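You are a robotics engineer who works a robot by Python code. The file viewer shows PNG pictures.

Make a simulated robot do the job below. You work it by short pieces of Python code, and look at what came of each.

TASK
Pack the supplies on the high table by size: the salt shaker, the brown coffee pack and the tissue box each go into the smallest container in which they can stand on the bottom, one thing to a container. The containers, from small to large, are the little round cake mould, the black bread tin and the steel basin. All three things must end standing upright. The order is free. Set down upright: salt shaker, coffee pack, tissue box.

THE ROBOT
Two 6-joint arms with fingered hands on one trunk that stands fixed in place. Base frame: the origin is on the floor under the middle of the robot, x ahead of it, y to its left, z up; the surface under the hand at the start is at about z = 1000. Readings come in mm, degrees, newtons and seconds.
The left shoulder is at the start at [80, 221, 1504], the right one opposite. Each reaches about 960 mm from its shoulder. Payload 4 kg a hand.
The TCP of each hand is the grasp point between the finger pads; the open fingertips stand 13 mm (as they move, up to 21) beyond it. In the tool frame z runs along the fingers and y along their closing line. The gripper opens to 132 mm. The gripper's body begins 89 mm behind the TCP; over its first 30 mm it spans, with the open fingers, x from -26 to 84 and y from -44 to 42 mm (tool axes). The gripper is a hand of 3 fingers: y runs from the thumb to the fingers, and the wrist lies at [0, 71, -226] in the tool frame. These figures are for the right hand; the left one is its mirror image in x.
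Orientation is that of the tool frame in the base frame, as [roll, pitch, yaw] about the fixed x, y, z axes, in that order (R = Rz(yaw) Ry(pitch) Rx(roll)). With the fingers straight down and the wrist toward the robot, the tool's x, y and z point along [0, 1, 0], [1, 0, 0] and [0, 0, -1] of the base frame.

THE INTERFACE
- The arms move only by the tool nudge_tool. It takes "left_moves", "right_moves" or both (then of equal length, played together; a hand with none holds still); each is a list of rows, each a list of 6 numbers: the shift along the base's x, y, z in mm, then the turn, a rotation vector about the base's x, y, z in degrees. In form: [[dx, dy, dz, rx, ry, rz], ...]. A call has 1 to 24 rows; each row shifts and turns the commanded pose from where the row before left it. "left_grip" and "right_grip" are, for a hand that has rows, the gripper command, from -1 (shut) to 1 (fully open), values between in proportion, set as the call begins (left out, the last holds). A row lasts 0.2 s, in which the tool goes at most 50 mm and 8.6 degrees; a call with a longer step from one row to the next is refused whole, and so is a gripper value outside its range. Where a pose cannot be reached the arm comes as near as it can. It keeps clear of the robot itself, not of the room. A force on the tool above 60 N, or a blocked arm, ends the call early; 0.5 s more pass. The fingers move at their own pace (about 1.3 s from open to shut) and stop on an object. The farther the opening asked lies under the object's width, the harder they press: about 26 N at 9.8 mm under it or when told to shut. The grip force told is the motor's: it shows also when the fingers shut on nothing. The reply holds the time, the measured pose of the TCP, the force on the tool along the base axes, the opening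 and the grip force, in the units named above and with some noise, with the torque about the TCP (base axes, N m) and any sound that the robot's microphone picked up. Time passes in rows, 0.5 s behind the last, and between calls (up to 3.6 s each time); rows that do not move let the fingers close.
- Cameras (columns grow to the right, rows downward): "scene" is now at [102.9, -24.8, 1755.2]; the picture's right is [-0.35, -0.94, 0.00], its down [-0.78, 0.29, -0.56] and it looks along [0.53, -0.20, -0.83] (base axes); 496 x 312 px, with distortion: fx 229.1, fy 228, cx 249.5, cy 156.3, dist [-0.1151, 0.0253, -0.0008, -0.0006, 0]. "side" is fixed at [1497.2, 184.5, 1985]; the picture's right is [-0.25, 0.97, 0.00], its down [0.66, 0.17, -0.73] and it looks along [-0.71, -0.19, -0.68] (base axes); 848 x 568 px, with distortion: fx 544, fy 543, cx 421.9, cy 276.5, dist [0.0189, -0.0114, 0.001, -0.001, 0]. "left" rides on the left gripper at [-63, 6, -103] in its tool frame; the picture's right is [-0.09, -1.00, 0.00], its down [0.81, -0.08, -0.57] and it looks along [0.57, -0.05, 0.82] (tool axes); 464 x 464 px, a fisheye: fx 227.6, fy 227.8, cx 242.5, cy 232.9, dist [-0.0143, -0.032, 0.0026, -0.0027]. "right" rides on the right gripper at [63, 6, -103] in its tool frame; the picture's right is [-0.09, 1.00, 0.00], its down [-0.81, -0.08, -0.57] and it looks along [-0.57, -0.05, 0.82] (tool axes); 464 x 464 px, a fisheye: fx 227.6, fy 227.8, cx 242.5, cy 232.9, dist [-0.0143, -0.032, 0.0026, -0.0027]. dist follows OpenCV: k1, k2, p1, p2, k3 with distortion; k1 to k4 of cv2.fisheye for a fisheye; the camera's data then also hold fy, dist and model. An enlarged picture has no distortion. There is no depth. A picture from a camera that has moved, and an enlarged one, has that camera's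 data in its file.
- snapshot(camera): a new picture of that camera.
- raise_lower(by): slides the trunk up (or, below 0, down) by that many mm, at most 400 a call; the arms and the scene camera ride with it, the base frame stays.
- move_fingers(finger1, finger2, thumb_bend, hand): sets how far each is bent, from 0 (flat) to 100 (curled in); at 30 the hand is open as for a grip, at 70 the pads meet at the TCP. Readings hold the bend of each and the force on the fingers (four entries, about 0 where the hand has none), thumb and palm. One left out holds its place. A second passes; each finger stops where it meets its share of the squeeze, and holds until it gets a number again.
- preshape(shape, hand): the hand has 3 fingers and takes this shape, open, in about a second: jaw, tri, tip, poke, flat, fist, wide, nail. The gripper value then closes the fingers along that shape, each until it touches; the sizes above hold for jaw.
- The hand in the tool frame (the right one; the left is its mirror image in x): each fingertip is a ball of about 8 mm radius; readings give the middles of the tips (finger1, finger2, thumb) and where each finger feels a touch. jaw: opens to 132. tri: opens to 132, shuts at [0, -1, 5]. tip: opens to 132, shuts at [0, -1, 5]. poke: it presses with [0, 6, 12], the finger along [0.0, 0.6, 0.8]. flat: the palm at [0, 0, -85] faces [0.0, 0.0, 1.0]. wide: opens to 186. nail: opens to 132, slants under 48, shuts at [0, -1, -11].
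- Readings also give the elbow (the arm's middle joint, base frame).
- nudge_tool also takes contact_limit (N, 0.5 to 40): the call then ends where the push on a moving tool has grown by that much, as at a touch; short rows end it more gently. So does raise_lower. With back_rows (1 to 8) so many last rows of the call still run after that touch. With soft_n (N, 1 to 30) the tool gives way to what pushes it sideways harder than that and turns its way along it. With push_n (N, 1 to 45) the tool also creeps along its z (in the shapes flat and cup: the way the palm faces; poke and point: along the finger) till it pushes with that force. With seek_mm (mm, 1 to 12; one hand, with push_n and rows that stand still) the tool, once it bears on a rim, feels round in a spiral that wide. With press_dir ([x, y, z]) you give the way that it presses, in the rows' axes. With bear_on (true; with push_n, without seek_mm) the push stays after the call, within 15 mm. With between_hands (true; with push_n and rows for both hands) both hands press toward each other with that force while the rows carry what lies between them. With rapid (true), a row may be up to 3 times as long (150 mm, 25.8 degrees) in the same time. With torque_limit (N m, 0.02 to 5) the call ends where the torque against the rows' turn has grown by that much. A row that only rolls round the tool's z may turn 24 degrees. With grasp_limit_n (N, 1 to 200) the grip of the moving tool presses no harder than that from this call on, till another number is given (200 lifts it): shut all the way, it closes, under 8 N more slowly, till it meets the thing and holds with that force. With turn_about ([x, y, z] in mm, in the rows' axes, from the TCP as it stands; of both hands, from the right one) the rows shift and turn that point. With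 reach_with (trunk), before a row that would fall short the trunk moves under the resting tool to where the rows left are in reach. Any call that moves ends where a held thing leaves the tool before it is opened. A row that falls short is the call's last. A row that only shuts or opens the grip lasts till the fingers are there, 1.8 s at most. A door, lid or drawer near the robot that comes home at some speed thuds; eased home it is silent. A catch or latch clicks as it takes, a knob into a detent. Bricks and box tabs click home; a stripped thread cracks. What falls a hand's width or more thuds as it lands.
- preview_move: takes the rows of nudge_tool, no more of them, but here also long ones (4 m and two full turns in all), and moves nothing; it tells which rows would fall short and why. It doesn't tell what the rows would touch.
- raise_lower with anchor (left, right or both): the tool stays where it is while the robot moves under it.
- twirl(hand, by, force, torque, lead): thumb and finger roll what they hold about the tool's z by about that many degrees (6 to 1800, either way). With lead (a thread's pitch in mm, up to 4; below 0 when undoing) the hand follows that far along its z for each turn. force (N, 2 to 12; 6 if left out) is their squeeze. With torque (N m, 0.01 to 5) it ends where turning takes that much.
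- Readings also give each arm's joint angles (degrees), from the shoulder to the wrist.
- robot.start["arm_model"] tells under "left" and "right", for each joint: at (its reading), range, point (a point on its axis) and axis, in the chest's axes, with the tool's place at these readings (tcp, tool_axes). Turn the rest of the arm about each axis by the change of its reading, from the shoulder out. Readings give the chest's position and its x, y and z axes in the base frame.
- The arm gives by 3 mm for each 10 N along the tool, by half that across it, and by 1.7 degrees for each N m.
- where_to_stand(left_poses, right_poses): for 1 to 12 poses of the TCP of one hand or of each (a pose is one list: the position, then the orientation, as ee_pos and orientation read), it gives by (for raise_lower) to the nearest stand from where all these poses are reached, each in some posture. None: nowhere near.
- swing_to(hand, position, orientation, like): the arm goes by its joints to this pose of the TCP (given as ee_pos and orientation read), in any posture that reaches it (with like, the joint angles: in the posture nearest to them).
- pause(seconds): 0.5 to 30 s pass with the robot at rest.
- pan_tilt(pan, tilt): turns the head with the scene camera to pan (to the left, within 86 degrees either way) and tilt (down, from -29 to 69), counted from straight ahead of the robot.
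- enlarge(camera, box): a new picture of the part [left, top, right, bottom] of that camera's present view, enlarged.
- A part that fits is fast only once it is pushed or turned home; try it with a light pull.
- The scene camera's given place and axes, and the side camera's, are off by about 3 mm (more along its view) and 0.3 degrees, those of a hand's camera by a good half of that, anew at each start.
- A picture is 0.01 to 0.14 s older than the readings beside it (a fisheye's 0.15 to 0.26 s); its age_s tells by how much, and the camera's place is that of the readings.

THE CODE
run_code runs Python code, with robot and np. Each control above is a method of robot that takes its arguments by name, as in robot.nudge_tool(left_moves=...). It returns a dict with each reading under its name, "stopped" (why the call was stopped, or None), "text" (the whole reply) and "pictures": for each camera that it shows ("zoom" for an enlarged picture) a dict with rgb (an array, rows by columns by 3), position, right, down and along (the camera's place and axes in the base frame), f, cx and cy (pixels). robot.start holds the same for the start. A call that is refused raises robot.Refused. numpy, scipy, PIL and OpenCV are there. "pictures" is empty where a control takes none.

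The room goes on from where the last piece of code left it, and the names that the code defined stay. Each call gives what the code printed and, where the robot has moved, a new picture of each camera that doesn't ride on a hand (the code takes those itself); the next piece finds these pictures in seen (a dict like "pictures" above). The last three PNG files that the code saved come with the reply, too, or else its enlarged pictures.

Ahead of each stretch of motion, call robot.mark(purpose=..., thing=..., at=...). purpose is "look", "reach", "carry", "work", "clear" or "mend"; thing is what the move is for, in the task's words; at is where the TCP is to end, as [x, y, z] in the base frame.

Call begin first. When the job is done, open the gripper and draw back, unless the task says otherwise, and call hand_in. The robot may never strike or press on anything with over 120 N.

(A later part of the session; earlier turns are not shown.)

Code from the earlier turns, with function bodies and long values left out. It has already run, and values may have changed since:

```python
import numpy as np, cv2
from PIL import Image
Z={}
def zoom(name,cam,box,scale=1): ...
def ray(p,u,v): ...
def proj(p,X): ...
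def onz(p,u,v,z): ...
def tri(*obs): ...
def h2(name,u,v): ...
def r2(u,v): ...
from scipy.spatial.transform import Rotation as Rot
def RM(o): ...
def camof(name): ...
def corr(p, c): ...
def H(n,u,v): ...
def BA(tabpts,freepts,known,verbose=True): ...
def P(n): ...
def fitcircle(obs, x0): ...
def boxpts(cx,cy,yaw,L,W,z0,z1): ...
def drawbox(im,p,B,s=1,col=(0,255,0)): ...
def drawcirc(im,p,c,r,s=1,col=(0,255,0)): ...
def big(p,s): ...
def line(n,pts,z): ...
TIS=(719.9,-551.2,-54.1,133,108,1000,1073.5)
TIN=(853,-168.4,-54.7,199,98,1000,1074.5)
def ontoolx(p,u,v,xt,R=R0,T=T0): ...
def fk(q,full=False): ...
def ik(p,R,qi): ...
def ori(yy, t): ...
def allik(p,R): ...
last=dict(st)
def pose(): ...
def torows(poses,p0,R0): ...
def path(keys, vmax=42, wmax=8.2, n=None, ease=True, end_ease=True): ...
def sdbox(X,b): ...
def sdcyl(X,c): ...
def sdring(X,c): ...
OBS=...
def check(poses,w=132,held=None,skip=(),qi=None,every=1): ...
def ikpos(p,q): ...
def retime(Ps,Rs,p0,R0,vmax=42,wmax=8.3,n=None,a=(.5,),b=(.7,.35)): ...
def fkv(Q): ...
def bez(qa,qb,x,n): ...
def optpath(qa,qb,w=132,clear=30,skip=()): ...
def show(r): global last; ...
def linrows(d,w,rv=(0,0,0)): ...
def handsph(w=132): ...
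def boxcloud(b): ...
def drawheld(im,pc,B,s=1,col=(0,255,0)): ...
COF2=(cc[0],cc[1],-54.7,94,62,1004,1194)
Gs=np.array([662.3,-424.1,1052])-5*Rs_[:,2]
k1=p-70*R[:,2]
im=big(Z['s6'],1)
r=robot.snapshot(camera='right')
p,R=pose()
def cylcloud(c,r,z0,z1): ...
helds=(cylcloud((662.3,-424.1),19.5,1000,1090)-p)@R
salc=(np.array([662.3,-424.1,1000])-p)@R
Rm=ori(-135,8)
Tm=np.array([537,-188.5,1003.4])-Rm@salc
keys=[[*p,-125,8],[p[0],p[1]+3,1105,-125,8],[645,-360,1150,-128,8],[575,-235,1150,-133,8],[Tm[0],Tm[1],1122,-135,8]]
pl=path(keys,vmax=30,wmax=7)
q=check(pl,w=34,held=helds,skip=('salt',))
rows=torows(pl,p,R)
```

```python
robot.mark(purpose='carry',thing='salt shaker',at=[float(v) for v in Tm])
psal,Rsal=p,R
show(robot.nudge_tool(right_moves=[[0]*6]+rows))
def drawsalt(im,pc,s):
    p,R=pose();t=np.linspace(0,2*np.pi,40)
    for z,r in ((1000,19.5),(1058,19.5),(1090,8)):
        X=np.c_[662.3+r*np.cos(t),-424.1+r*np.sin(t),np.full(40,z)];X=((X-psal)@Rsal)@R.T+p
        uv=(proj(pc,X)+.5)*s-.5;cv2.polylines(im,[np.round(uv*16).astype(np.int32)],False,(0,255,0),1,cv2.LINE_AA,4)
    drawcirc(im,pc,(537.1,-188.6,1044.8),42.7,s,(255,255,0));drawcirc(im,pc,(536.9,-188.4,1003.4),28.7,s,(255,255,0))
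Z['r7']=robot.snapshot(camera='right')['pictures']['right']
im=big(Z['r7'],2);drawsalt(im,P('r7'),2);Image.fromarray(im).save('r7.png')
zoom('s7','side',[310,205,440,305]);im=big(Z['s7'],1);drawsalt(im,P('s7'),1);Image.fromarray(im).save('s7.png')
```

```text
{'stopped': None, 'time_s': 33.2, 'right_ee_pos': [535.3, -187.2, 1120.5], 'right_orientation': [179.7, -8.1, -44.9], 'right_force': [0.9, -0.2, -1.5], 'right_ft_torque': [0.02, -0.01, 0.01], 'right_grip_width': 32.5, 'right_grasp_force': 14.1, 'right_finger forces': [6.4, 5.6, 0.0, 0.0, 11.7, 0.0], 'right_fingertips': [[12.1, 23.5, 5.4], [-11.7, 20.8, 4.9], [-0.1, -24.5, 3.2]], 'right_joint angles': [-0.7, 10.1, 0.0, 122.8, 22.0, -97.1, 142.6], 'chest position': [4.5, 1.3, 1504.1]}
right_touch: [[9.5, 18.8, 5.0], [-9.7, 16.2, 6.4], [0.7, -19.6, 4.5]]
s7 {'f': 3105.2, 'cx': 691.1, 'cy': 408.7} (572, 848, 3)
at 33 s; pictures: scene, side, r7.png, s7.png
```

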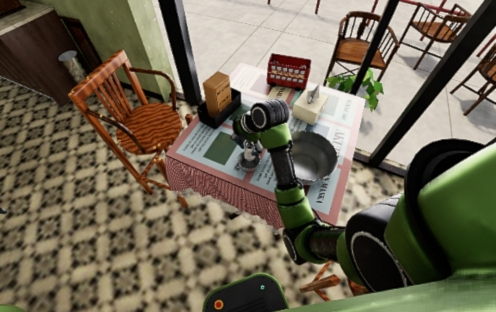

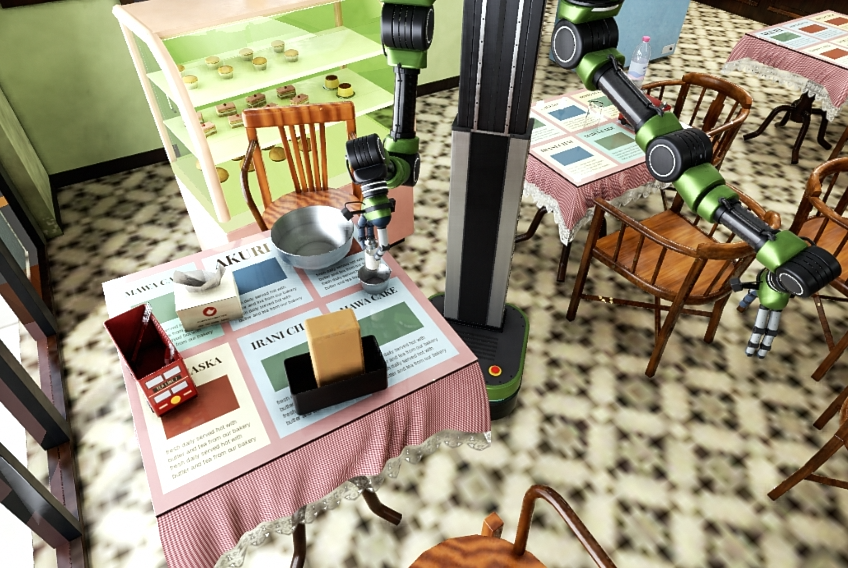

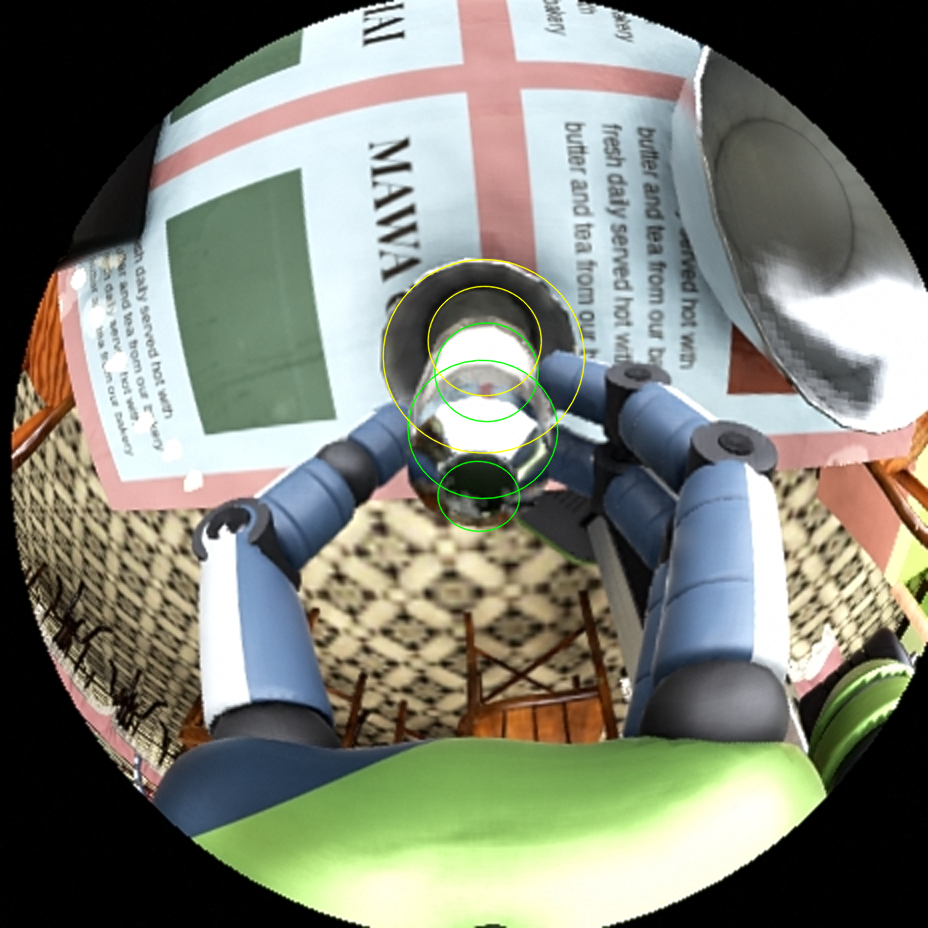

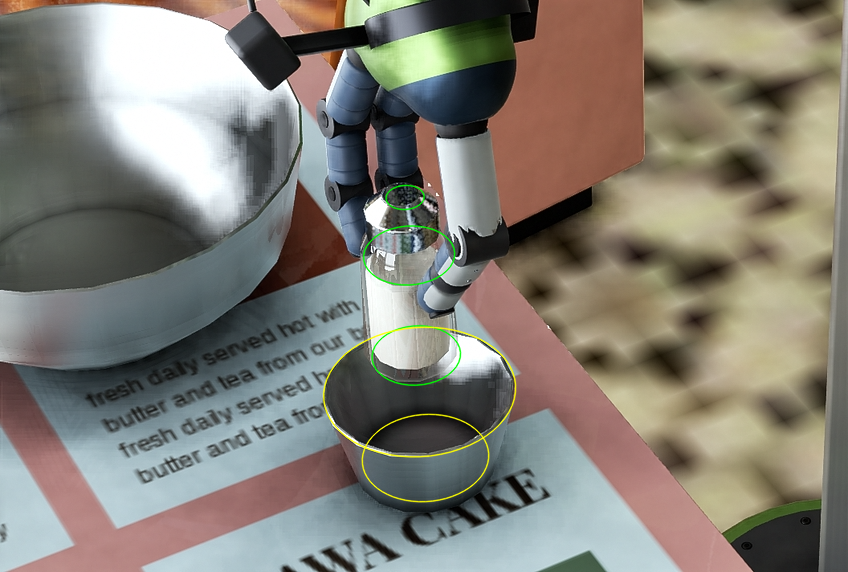

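```python
p,R=pose()
robot.mark(purpose='carry',thing='salt shaker',at=[float(v) for v in Tm])
show(robot.nudge_tool(right_moves=linrows([0.8,1.0,1067-p[2]],[.8,1,.8,.4])))
if last['stopped'] is None:
    show(robot.nudge_tool(right_moves=[[0,0,-2.5,0,0,0]]*5,contact_limit=2))
zoom('s8','side',[320,225,430,305]);im=big(Z['s8'],1);drawsalt(im,P('s8'),1);Image.fromarray(im).save('s8.png')
```

```text
{'stopped': None, 'time_s': 34.6, 'right_ee_pos': [535.7, -187.0, 1068.3], 'right_orientation': [179.7, -8.1, -44.9], 'right_force': [0.3, -0.4, -1.3], 'right_ft_torque': [0.04, -0.01, 0.0], 'right_grip_width': 32.5, 'right_grasp_force': 14.2, 'right_finger forces': [6.3, 5.6, 0.0, 0.0, 11.8, 0.1], 'right_fingertips': [[12.1, 23.5, 5.4], [-11.7, 20.8, 4.9], [-0.1, -24.5, 3.2]], 'right_joint angles': [-0.8, 5.6, 0.0, 118.0, 21.7, -88.6, 139.2], 'chest position': [4.4, 1.3, 1504.1]}
right_touch: [[8.6, 18.7, 4.5], [-9.5, 15.7, 6.0], [1.5, -19.1, 3.4]]
{'stopped': "stopped in row 5 (right hand): the force on the tool changed by as much as was asked; the commanded pose now lies on the row's line, as far along as the tool got", 'time_s': 36.2, 'right_ee_pos': [536.2, -185.2, 1059.3], 'right_orientation': [179.7, -8.1, -44.9], 'right_force': [-0.4, -0.7, -0.9], 'right_ft_torque': [-0.03, 0.04, 0.01], 'right_grip_width': 32.5, 'right_grasp_force': 13.9, 'right_finger forces': [6.6, 6.0, 0.1, 0.0, 11.9, 0.0], 'right_fingertips': [[12.1, 23.5, 5.4], [-11.7, 20.8, 4.9], [-0.1, -24.5, 3.2]], 'right_joint angles': [-1.0, 5.1, 0.0, 117.2, 21.6, -87.3, 138.9], 'chest position': [4.7, 1.3, 1504.1]}
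right_touch: [[9.4, 18.8, 4.3], [-8.9, 16.7, 5.8], [0.2, -18.5, 3.9]]
s8 {'f': 3880.7, 'cx': 758.0, 'cy': 368.0} (572, 848, 3)
at 36 s; pictures: scene, side, s8.png
```

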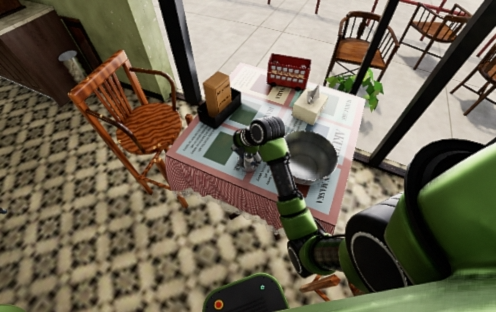

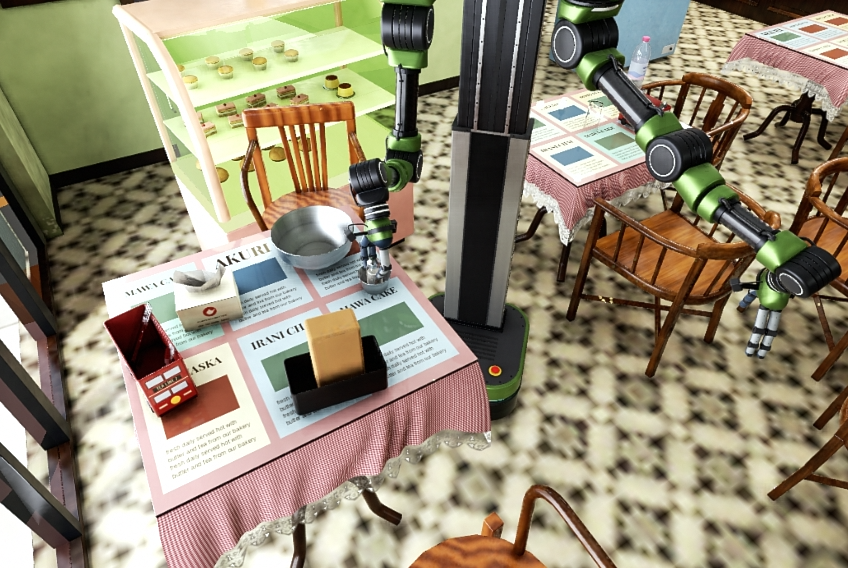

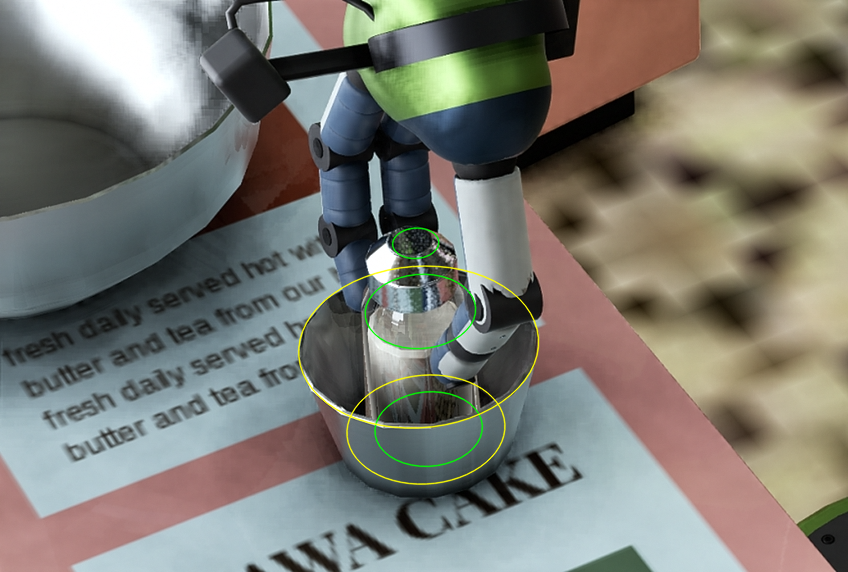

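```python
p,R=pose()
sc=p+R@salc;print(sc)
OBS['salt']=(sdcyl,(sc[0],sc[1],19.5,1003,1094))
Rb=ori(-144.1,8);Gb=np.array([719.9,-551.2,1053.5])-5*Rb[:,2];Pb=Gb+[0,0,80];print(Gb)
up=[(p+[0,0,z],R) for z in (10,28)]
keys=[[*(p+[0,0,28]),-135,8],[p[0]+4,p[1]-6,1130,-135,8],[590,-290,1172,-138,8],[690,-495,1172,-143,8],[*Pb,-144.1,8]]
pl=path(keys,vmax=40,wmax=7,ease=False)
check(up,w=48);q=check(pl)
check([(Gb+[0,0,z],Rb) for z in (50,25,0)],qi=q,skip=('tuft',))
# basin profile
print(fitcircle([('s_bas',u,v) for u,v in [(133,278),(160,236),(205,200),(260,172),(320,158),(380,158)]]+[H('h_bas',u,v) for u,v in [(275,350),(305,295),(360,258),(430,246),(500,250),(570,280),(620,325)]],[462,-382,1050,100]))
```

```text
[ 536.843102   -187.38816589 1003.61078785]
[ 719.4919637  -550.63631996 1058.45134034]
0 [ 536. -185. 1069.] [ -1.   6. 117.  21. -89. 139.] e0.0 salt 5 
1 [ 536. -185. 1087.] [ -1.   8. 119.  21. -91. 141.] e0.0 salt 5 
0 [ 539. -189. 1124.] [ -0.  11. 122.  22. -97. 142.] e0.0 basin 30 
1 [ 551. -212. 1150.] [   3.   15.  121.   24. -101.  142.] e0.0 basin 46 
2 [ 567. -243. 1164.] [   7.   19.  118.   26. -103.  141.] e0.0 basin 56 
3 [ 583. -276. 1171.] [  11.   22.  115.   28. -103.  139.] e0.0 basin 66 
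4 [ 600. -310. 1172.] [  14.   25.  110.   29. -103.  136.] e0.0 basin 68 
5 [ 616. -344. 1172.] [  18.   28.  105.   30. -102.  134.] e0.0 basin 66 
6 [ 633. -378. 1172.] [  21.   31.   99.   31. -100.  131.] e0.0 basin 64 
7 [ 649. -412. 1172.] [ 23.  35.  93.  32. -99. 128.] e0.0 basin 70 
8 [ 665. -446. 1172.] [ 26.  38.  86.  32. -97. 125.] e0.0 tuft 51 
9 [ 682. -479. 1172.] [ 28.  43.  78.  33. -94. 122.] e0.0 tuft 37 
10 [ 699. -512. 1167.] [ 30.  47.  69.  33. -90. 119.] e0.0 tuft 38 
11 [ 710. -533. 1153.] [ 31.  50.  60.  33. -86. 115.] e0.0 tuft 36 
12 [ 717. -545. 1143.] [ 31.  52.  55.  34. -84. 113.] e0.0 tuft 35 
13 [ 719. -551. 1138.] [ 32.  53.  52.  34. -82. 112.] e0.0 tuft 35 
0 [ 719. -551. 1108.] [ 32.  52.  49.  34. -79. 110.] e0.0 tis 24 
1 [ 719. -551. 1083.] [ 32.  52.  45.  35. -76. 107.] e0.0 tis 11 
2 [ 719. -551. 1058.] [ 32.  52.  41.  36. -72. 105.] e0.0 tis 4 
(array([ 463.9, -389.7, 1042. ,   94.1]), array([-3.8, -4.9, -4.5, -0.8,  1.3,  1.5,  0.9, -0.6, -1.4, -2.4,  2.3,
        5.4,  7.1]))
at 36 s; pictures: none, as the robot has not moved
```

```python
robot.mark(purpose='clear',thing='salt shaker',at=[float(p[0]),float(p[1]),1110.])
show(robot.nudge_tool(right_moves=[[0]*6],right_grip=-0.17))
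if last['right_grip_width']>42:
    show(robot.nudge_tool(right_moves=linrows([0,0,50],[.6,1,1])))
    p,R=pose()
    keys=[[*p,-135,8],[p[0]+10,p[1]-18,1146,-135.5,8],[590,-290,1172,-138,8],[690,-495,1172,-143,8],[*Pb,-144.1,8]]
    pl=path(keys,vmax=40,wmax=7)
    rows=torows(pl,p,R)
    pv=robot.preview_move(right_moves=rows)['text'];print(pv)
    if 'every row is in reach' in pv and last['stopped'] is None:
        robot.mark(purpose='reach',thing='tissue box',at=[float(v) for v in Gb])
        show(robot.nudge_tool(right_moves=rows,right_grip=1))
Z['r9']=robot.snapshot(camera='right')['pictures']['right']
im=big(Z['r9'],2);drawbox(im,P('r9'),boxpts(*TIS),2,(255,0,255));Image.fromarray(im).save('r9.png')
zoom('s9','side',[150,170,420,350]);im=big(Z['s9'],1);drawbox(im,P('s9'),boxpts(*TIS));drawcirc(im,P('s9'),(537.1,-188.6,1044.8),42.7,1,(255,255,0));drawcirc(im,P('s9'),(sc[0],sc[1],1093.5),8,1);Image.fromarray(im).save('s9.png')
```

```text
{'stopped': None, 'time_s': 37.6, 'right_ee_pos': [535.9, -185.0, 1059.7], 'right_orientation': [179.7, -8.1, -44.9], 'right_force': [-0.2, -0.1, -0.3], 'right_ft_torque': [0.01, 0.05, 0.01], 'right_grip_width': 54.7, 'right_grasp_force': 0.1, 'right_finger forces': [0.0, 0.6, 0.0, 0.0, 0.0, 0.0], 'right_fingertips': [[11.3, 35.1, 4.7], [-12.5, 35.4, 4.6], [0.1, -35.4, 4.4]], 'right_joint angles': [-1.0, 5.1, 0.0, 117.2, 21.6, -87.3, 138.9], 'chest position': [4.4, 1.5, 1504.1]}
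right_touch: [-, [-15.8, 37.6, 11.6], -]
{'stopped': None, 'time_s': 38.9, 'right_ee_pos': [536.7, -187.0, 1109.2], 'right_orientation': [179.7, -8.1, -44.9], 'right_force': [-0.6, -0.4, 0.6], 'right_ft_torque': [0.01, -0.01, 0.0], 'right_grip_width': 54.8, 'right_grasp_force': 0.0, 'right_finger forces': [0.1, 0.0, 0.0, 0.0, 0.0, 0.0], 'right_fingertips': [[11.3, 35.1, 4.7], [-11.9, 36.3, 5.2], [0.1, -35.4, 4.4]], 'right_joint angles': [-0.8, 9.2, 0.0, 121.5, 21.8, -95.0, 141.8], 'chest position': [4.5, 1.4, 1504.1]}
every row is in reach
right fingertips at the last pose, as now bent (base frame): [[698.0, -580.0, 1135.0], [683.0, -562.0, 1132.0], [748.0, -529.0, 1135.0]]
{'stopped': None, 'time_s': 42.7, 'right_ee_pos': [718.0, -549.9, 1138.8], 'right_orientation': [-179.7, -8.0, -53.7], 'right_force': [0.9, 0.8, -0.4], 'right_ft_torque': [0.01, 0.0, 0.03], 'right_grip_width': 132.1, 'right_grasp_force': 0.0, 'right_finger forces': [0.0, 0.0, 0.0, 0.0, 0.1, 0.1], 'right_fingertips': [[12.0, 74.2, 4.9], [-11.3, 73.7, 4.6], [0.2, -74.7, 4.3]], 'right_joint angles': [31.9, 51.8, 0.0, 54.9, 34.5, -83.7, 112.2], 'chest position': [5.9, 0.1, 1503.8]}
s9 {'f': 1718.1, 'cx': 853.8, 'cy': 338.0} (572, 848, 3)
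at 43 s; pictures: scene, side, r9.png, s9.png
```

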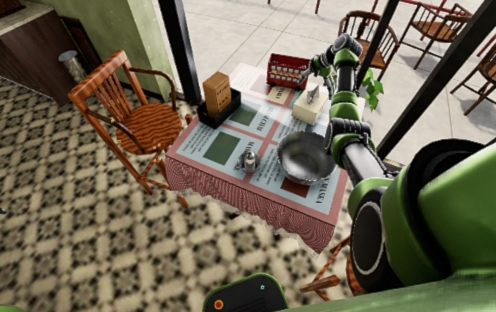

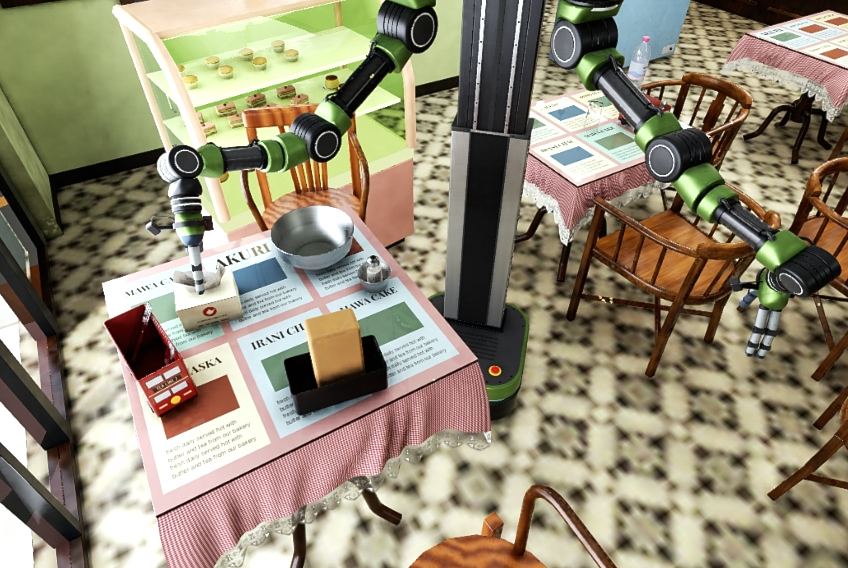

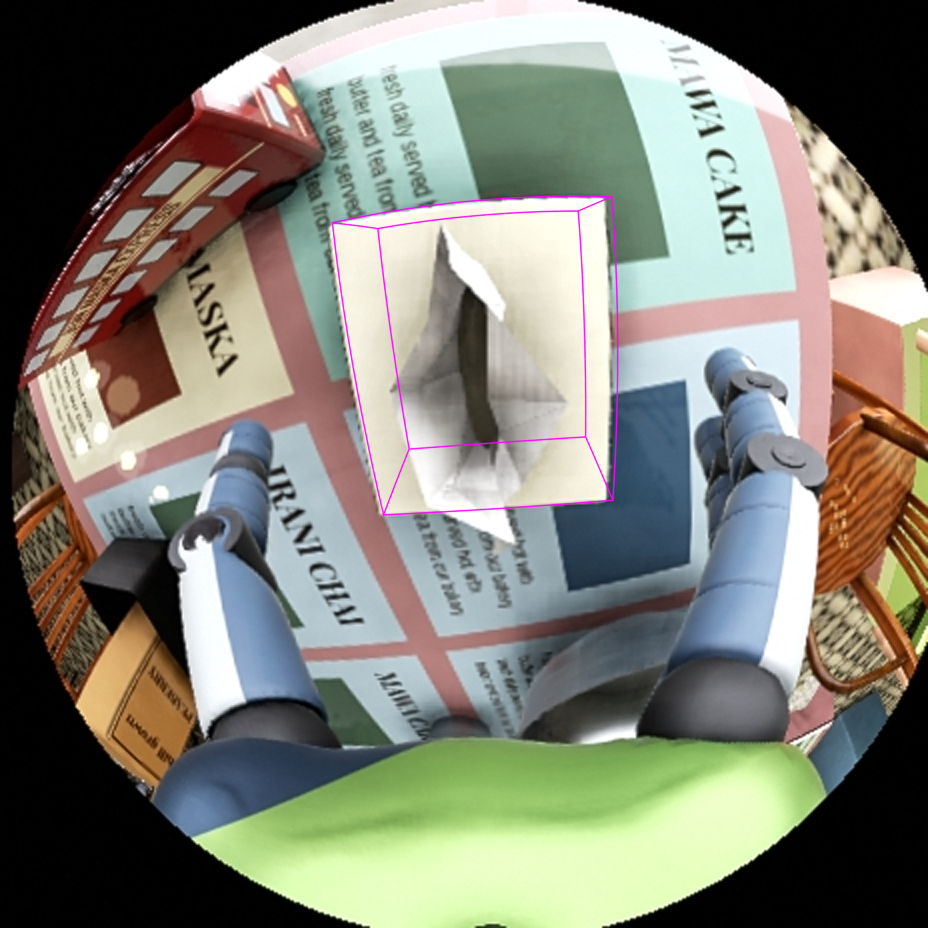

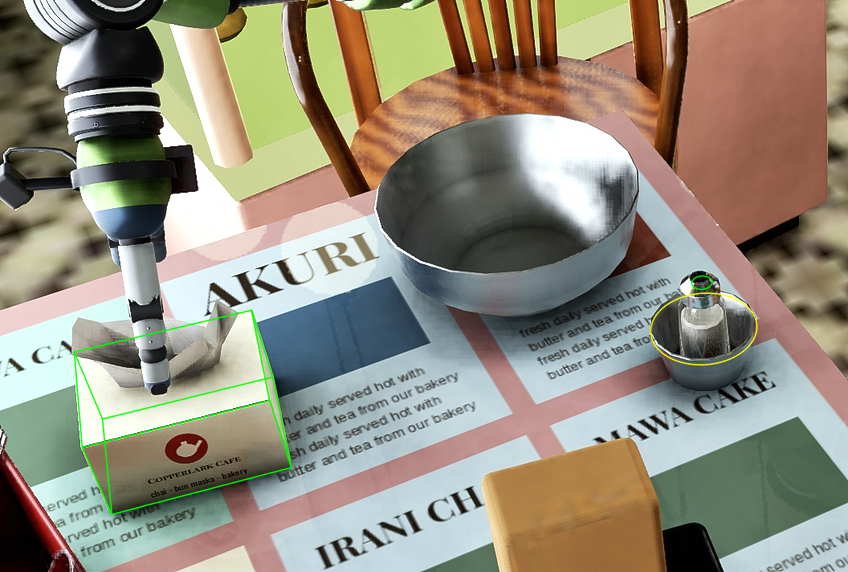

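```python
p,R=pose()
tgt=Gb+np.array([0.3,0.3,0])
robot.mark(purpose='reach',thing='tissue box',at=[float(v) for v in tgt])
show(robot.nudge_tool(right_moves=linrows(tgt-p,[.7,1,1,.8,.5,.25],np.degrees(Rot.from_matrix(Rb@R.T).as_rotvec()))))
if last['stopped'] is None and np.linalg.norm(last['right_force'])<3:
    show(robot.nudge_tool(right_moves=[[0]*6],right_grip=-1,grasp_limit_n=16))
Z['r10']=robot.snapshot(camera='right')['pictures']['right']
im=big(Z['r10'],2);drawbox(im,P('r10'),boxpts(*TIS),2,(255,0,255));Image.fromarray(im).save('r10.png')
zoom('s10','side',[140,220,290,340]);im=big(Z['s10'],1);drawbox(im,P('s10'),boxpts(*TIS));Image.fromarray(im).save('s10.png')
zoom('h10','scene',[265,130,350,195]);im=big(Z['h10'],2);drawcirc(im,P('h10'),(461.8,-382.3,1090.1),109.5,2);Image.fromarray(im).save('h10.png')
```

```text
{'stopped': None, 'time_s': 44.2, 'right_ee_pos': [720.2, -549.8, 1057.4], 'right_orientation': [-179.7, -8.0, -54.2], 'right_force': [-0.5, 0.0, 0.6], 'right_ft_torque': [0.01, -0.05, -0.01], 'right_grip_width': 132.1, 'right_grasp_force': 0.2, 'right_finger forces': [0.0, 0.0, 0.1, 0.0, 0.1, 0.0], 'right_fingertips': [[12.0, 74.2, 4.9], [-11.3, 73.7, 4.6], [0.2, -74.7, 4.3]], 'right_joint angles': [31.7, 50.7, 0.0, 43.6, 35.6, -73.2, 105.5], 'chest position': [6.0, 0.1, 1503.8]}
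{'stopped': None, 'time_s': 46.2, 'right_ee_pos': [720.2, -549.8, 1057.9], 'right_orientation': [-179.8, -7.9, -54.3], 'right_force': [0.1, -0.1, 1.1], 'right_ft_torque': [-0.1, 0.1, 0.01], 'right_grip_width': 109.5, 'right_grasp_force': 15.9, 'right_finger forces': [7.4, 7.6, 0.0, 0.0, 15.1, 0.0], 'right_fingertips': [[12.2, 58.6, 5.8], [-12.2, 58.9, 5.9], [-0.4, -61.6, 4.0]], 'right_joint angles': [31.7, 50.7, 0.0, 43.6, 35.5, -73.2, 105.6], 'chest position': [5.8, 0.2, 1503.8]}
right_touch: [[11.2, 53.2, 5.8], [-11.4, 53.0, 5.7], [0.7, -54.7, -16.1]]
s10 {'f': 2593.4, 'cx': 1405.7, 'cy': 269.3} (572, 848, 3)
h10 {'f': 1065.0, 'cx': -28.1, 'cy': 125.7} (312, 496, 3)
at 46 s; pictures: scene, side, r10.png, s10.png, h10.png
```

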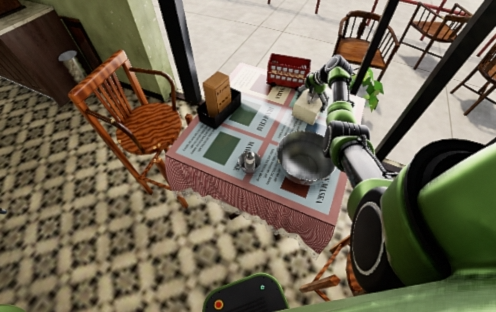

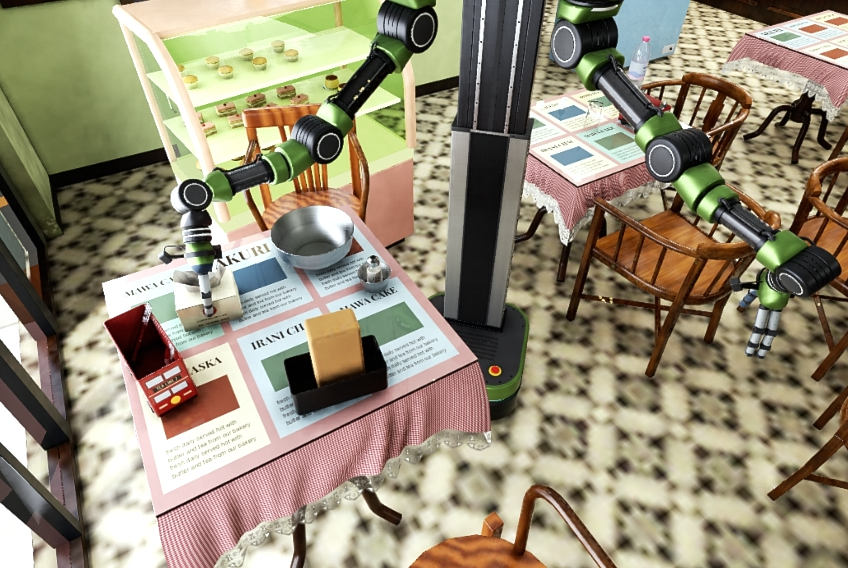

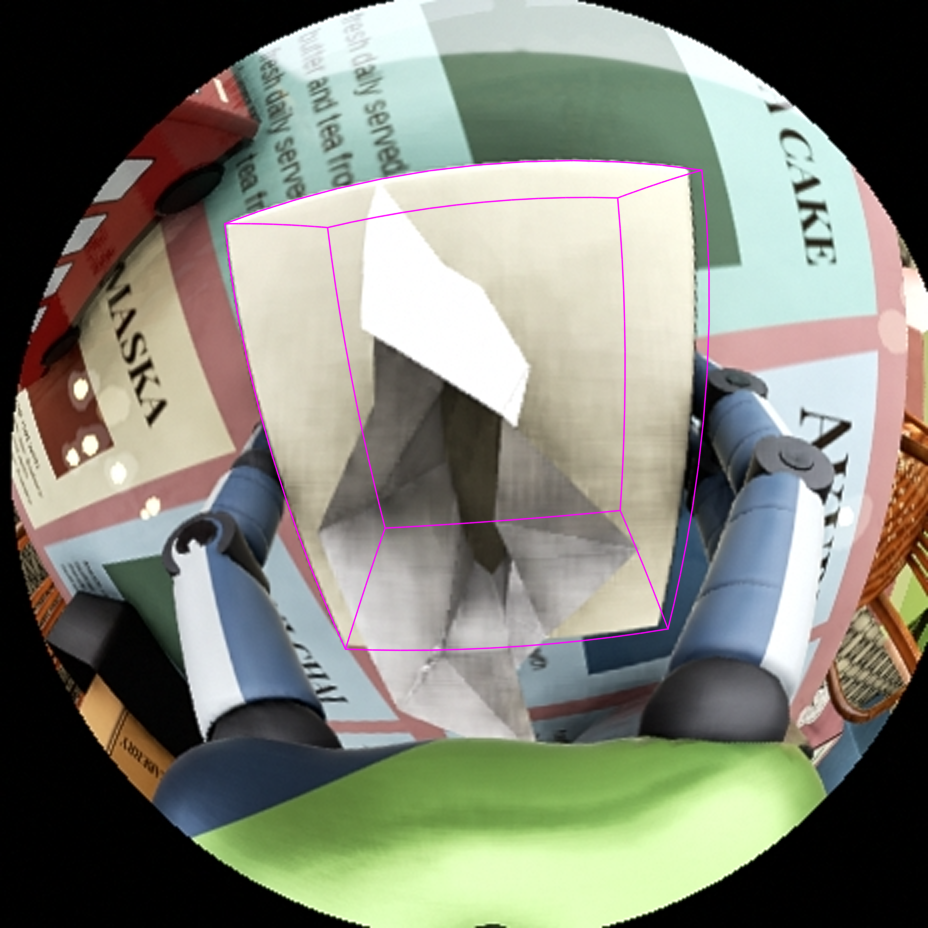

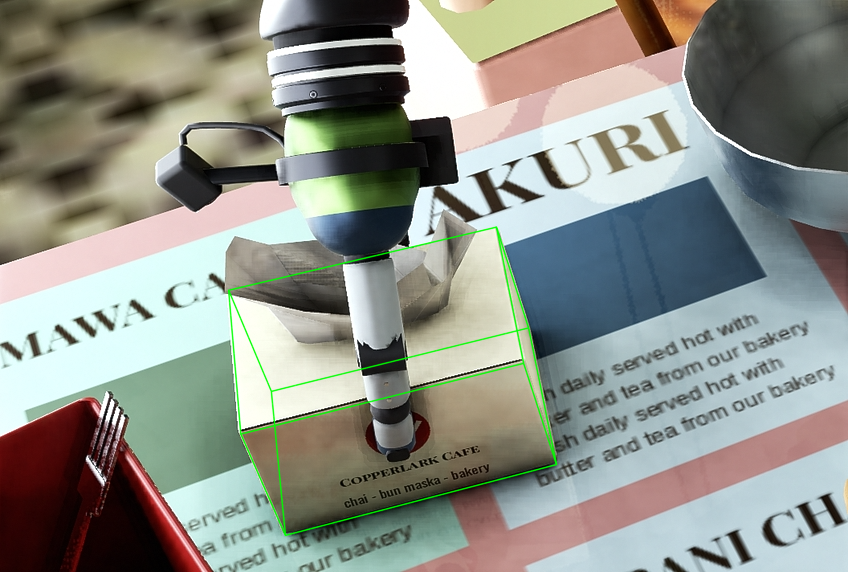

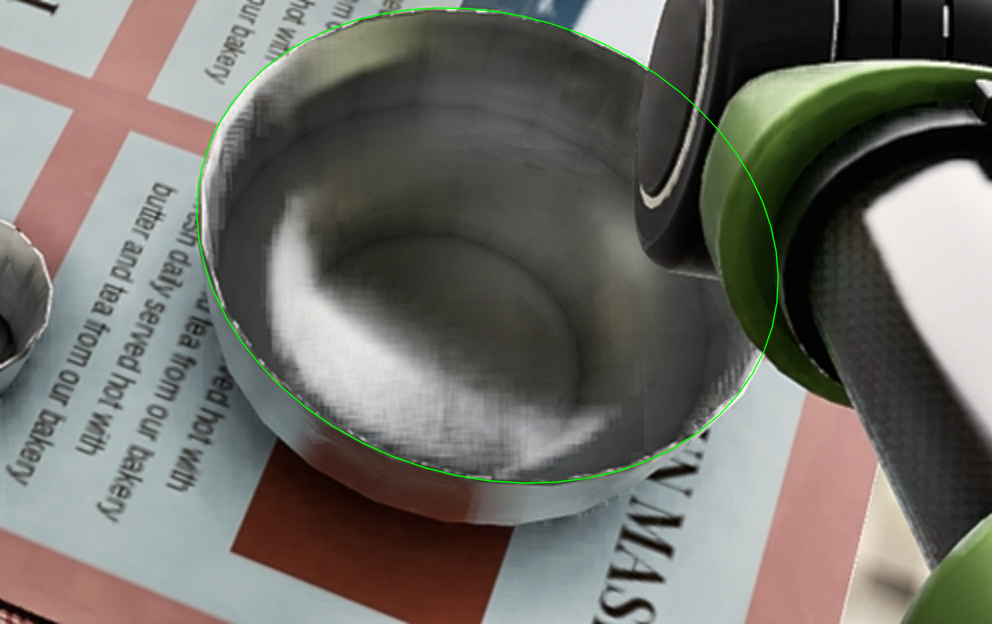

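```python
p,R=pose()
TIS=(721,-550.4,-54.1,133,106,1000,1073.5)
heldt=(boxcloud(TIS)-p)@R;Bt=(boxpts(*TIS)-p)@R;tisc=(np.array([721,-550.4,1000])-p)@R
Tb=np.array([461.8,-382.3,1025])-Rb@tisc;print(Tb)
keys=[[*p,-144.1,8],[p[0]-2,p[1]+1,1110,-144.1,8],[665,-513,1180,-144.1,8],[540,-433,1190,-144.1,8],[Tb[0],Tb[1],1172,-144.1,8]]
pl=path(keys,vmax=30,wmax=7)
q=check(pl,w=108,held=heldt,skip=('tis','tuft'))
check([(Tb+[0,0,z],Rb) for z in (30,0,-20)],w=132,held=heldt,qi=q,skip=('tis','tuft'))
rows=torows(pl,p,R)
pv=robot.preview_move(right_moves=rows)['text'];print(pv)
if 'every row is in reach' in pv:
    robot.mark(purpose='carry',thing='tissue box',at=[float(v) for v in Tb])
    show(robot.nudge_tool(right_moves=rows))
    Z['r11']=robot.snapshot(camera='right')['pictures']['right']
    im=big(Z['r11'],2);drawheld(im,P('r11'),Bt,2,(255,0,255));drawcirc(im,P('r11'),(461.8,-382.3,1090.1),109.5,2);Image.fromarray(im).save('r11.png')
    zoom('s11','side',[230,160,410,290]);im=big(Z['s11'],1);drawheld(im,P('s11'),Bt,1,(255,0,255));drawcirc(im,P('s11'),(461.8,-382.3,1090.1),109.5,1);Image.fromarray(im).save('s11.png')
```

```text
[ 461.101134   -381.50320489 1082.89893526]
0 [ 720. -550. 1070.] [ 31.  52.  43.  35. -74. 106.] e0.0 table 52 held table 11
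1 [ 719. -549. 1092.] [ 31.  52.  47.  35. -77. 108.] e0.0 table 74 held table 33
2 [ 716. -548. 1121.] [ 31.  51.  52.  34. -81. 111.] e0.0 table 103 held bus 54
3 [ 704. -539. 1146.] [ 31.  49.  61.  34. -86. 115.] e0.0 bus 120 held bus 68
4 [ 687. -528. 1167.] [ 31.  47.  69.  33. -91. 118.] e0.0 basin 125 held basin 82
5 [ 666. -513. 1180.] [ 31.  43.  78.  34. -96. 121.] e0.0 basin 110 held basin 63
6 [ 641. -498. 1184.] [ 31.  40.  86.  34. -99. 124.] e0.0 basin 95 held basin 44
7 [ 617. -482. 1187.] [  31.   36.   94.   34. -102.  126.] e0.0 basin 86 held basin 39
8 [ 592. -466. 1188.] [  31.   32.  100.   35. -105.  128.] e0.0 basin 81 held basin 40
9 [ 567. -451. 1190.] [  31.   29.  107.   35. -107.  130.] e0.0 basin 81 held basin 41
10 [ 543. -435. 1190.] [  31.   26.  113.   36. -110.  131.] e0.0 basin 85 held basin 42
11 [ 518. -419. 1188.] [  31.   22.  119.   36. -111.  133.] e0.0 basin 82 held basin 41
12 [ 494. -403. 1183.] [  30.   18.  124.   36. -112.  134.] e0.0 basin 80 held basin 35
13 [ 476. -392. 1177.] [  30.   15.  128.   36. -113.  134.] e0.0 basin 79 held basin 30
14 [ 466. -385. 1174.] [  30.   13.  130.   36. -113.  134.] e0.0 basin 79 held basin 30
15 [ 461. -382. 1172.] [  30.   12.  131.   36. -113.  135.] e0.0 basin 76 held basin 32
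0 [ 461. -382. 1113.] [  30.    6.  127.   34. -104.  128.] e0.0 basin 26 held basin 21
1 [ 461. -382. 1083.] [  30.    3.  124.   34. -100.  125.] e0.0 basin 23 held basin 21
2 [ 461. -382. 1063.] [ 30.   1. 122.  33. -97. 123.] e0.0 basin 23 held table 5
every row is in reach
right fingertips at the last pose, as now bent (base frame): [[421.0, -426.0, 1169.0], [407.0, -407.0, 1165.0], [512.0, -346.0, 1168.0]]
{'stopped': None, 'time_s': 50.8, 'right_ee_pos': [461.4, -381.5, 1172.3], 'right_orientation': [179.7, -7.8, -54.4], 'right_force': [0.9, -0.4, -0.9], 'right_ft_torque': [0.0, -0.02, 0.01], 'right_grip_width': 109.2, 'right_grasp_force': 16.2, 'right_finger forces': [7.3, 7.7, 0.0, 0.1, 14.8, 0.1], 'right_fingertips': [[12.2, 58.6, 5.8], [-12.2, 58.9, 5.9], [-0.4, -61.6, 4.0]], 'right_joint angles': [30.5, 12.2, 0.0, 131.2, 36.4, -113.4, 134.8], 'chest position': [4.4, 0.3, 1503.5]}
right_touch: [[10.9, 53.2, 5.7], [-12.0, 52.2, 6.2], [0.2, -54.1, -17.4]]
s11 {'f': 2389.1, 'cx': 870.1, 'cy': 512.2} (572, 848, 3)
at 51 s; pictures: scene, side, r11.png, s11.png
```

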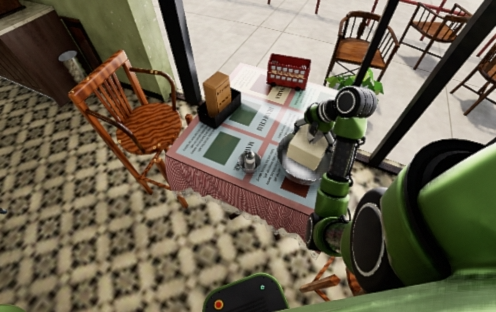

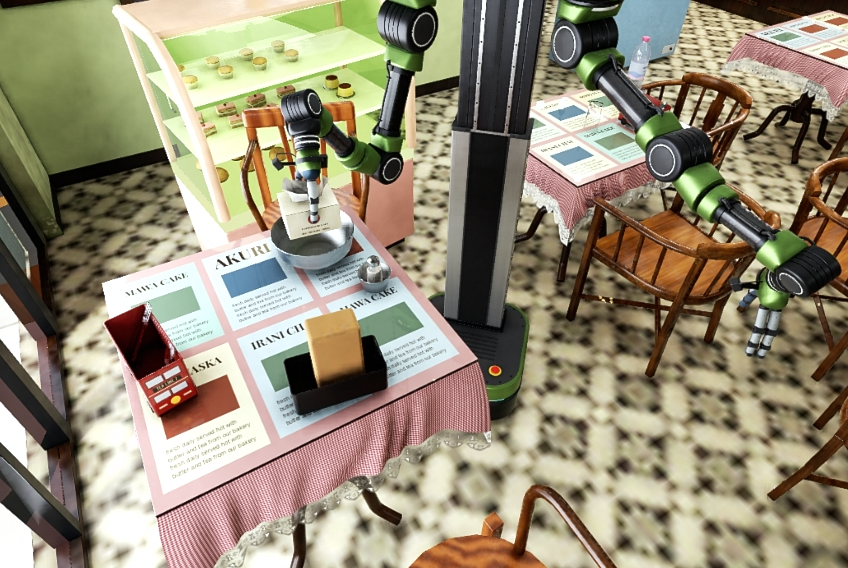

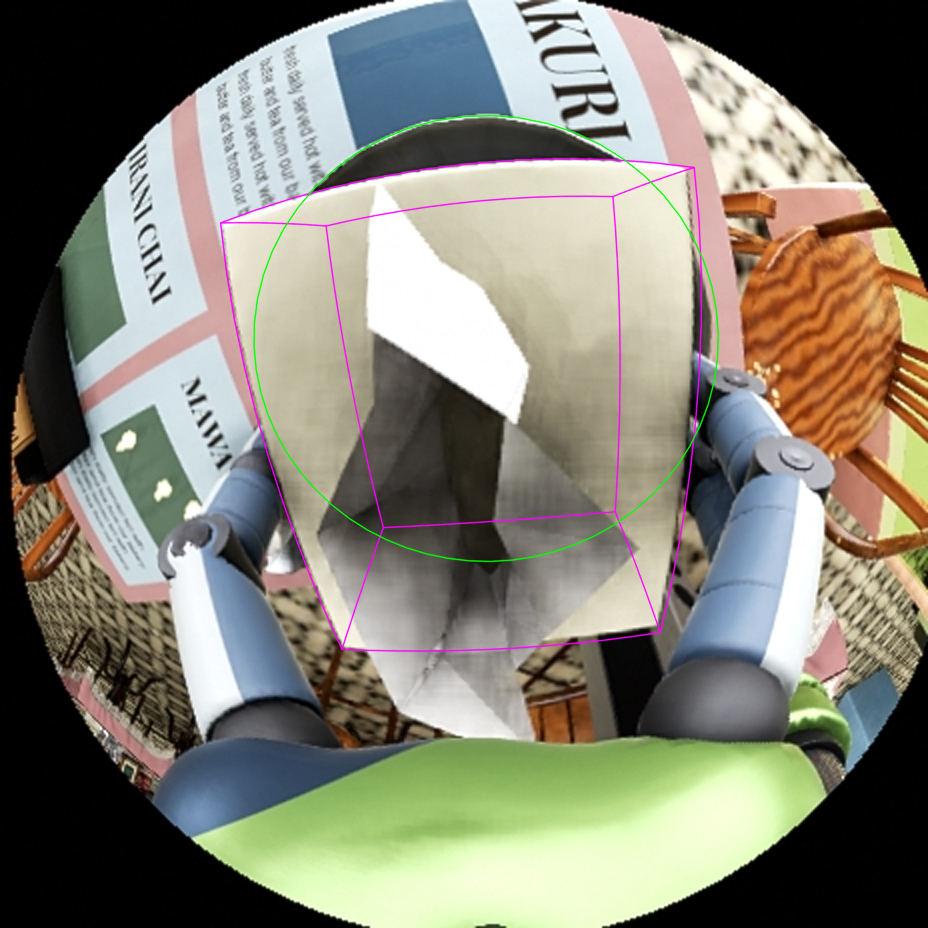

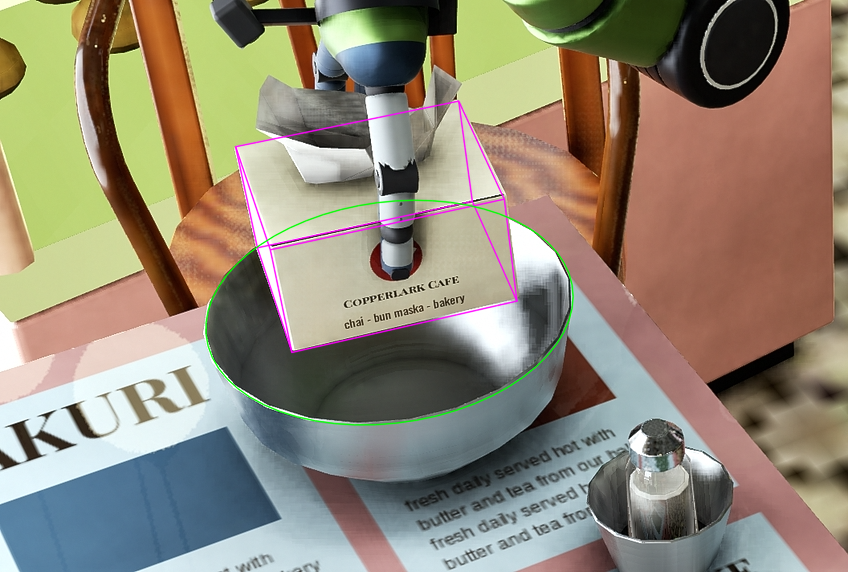

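```python
p,R=pose()
robot.mark(purpose='carry',thing='tissue box',at=[float(v) for v in Tb])
show(robot.nudge_tool(right_moves=linrows([0.7,0.6,1100-p[2]],[.7,1,1,.8,.4])))
if last['stopped'] is None and last['right_force'][2]<1:
    show(robot.nudge_tool(right_moves=[[0,0,-3.5,0,0,0]]*12,contact_limit=3))
zoom('s12','side',[245,175,395,285]);im=big(Z['s12'],1);drawheld(im,P('s12'),Bt,1,(255,0,255));drawcirc(im,P('s12'),(461.8,-382.3,1090.1),109.5,1);Image.fromarray(im).save('s12.png')
Z['r12']=robot.snapshot(camera='right')['pictures']['right']
im=big(Z['r12'],2);drawheld(im,P('r12'),Bt,2,(255,0,255));drawcirc(im,P('r12'),(461.8,-382.3,1090.1),109.5,2);Image.fromarray(im).save('r12.png')
p,R=pose();print(p+R@tisc)
```

```text
{'stopped': None, 'time_s': 52.2, 'right_ee_pos': [463.5, -380.7, 1100.4], 'right_orientation': [179.9, -7.8, -54.2], 'right_force': [0.9, -1.0, -1.0], 'right_ft_torque': [0.0, 0.01, 0.02], 'right_grip_width': 108.4, 'right_grasp_force': 16.8, 'right_finger forces': [7.1, 7.1, 0.0, 0.0, 14.2, 0.1], 'right_fingertips': [[12.0, 58.2, 5.6], [-12.5, 58.8, 5.2], [-0.3, -62.7, 4.8]], 'right_joint angles': [30.2, 4.3, 0.0, 126.0, 33.8, -102.6, 127.1], 'chest position': [4.2, 0.5, 1503.5]}
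right_touch: [[10.9, 53.4, 6.0], [-12.2, 52.2, 6.2], [0.1, -55.3, -17.4]]
{'stopped': "stopped in row 5 (right hand): the force on the tool changed by as much as was asked; the commanded pose now lies on the row's line, as far along as the tool got", 'time_s': 53.6, 'right_ee_pos': [462.5, -381.6, 1094.1], 'right_orientation': [179.8, -7.9, -54.3], 'right_force': [-0.8, 0.2, -0.4], 'right_ft_torque': [-0.02, -0.01, 0.0], 'right_grip_width': 107.9, 'right_grasp_force': 16.4, 'right_finger forces': [7.2, 7.3, 0.0, 0.0, 14.2, 0.1], 'right_fingertips': [[12.0, 58.2, 5.6], [-12.5, 58.8, 5.2], [-0.3, -62.7, 4.8]], 'right_joint angles': [30.2, 3.8, 0.0, 125.2, 33.8, -101.4, 126.3], 'chest position': [4.3, 0.4, 1503.5]}
right_touch: [[10.4, 52.3, 6.0], [-10.8, 52.6, 6.2], [-0.1, -54.6, -18.0]]
s12 {'f': 2823.1, 'cx': 951.4, 'cy': 527.4} (572, 848, 3)
[ 462.97416501 -382.43425304 1036.19931616]
at 54 s; pictures: scene, side, s12.png, r12.png
```

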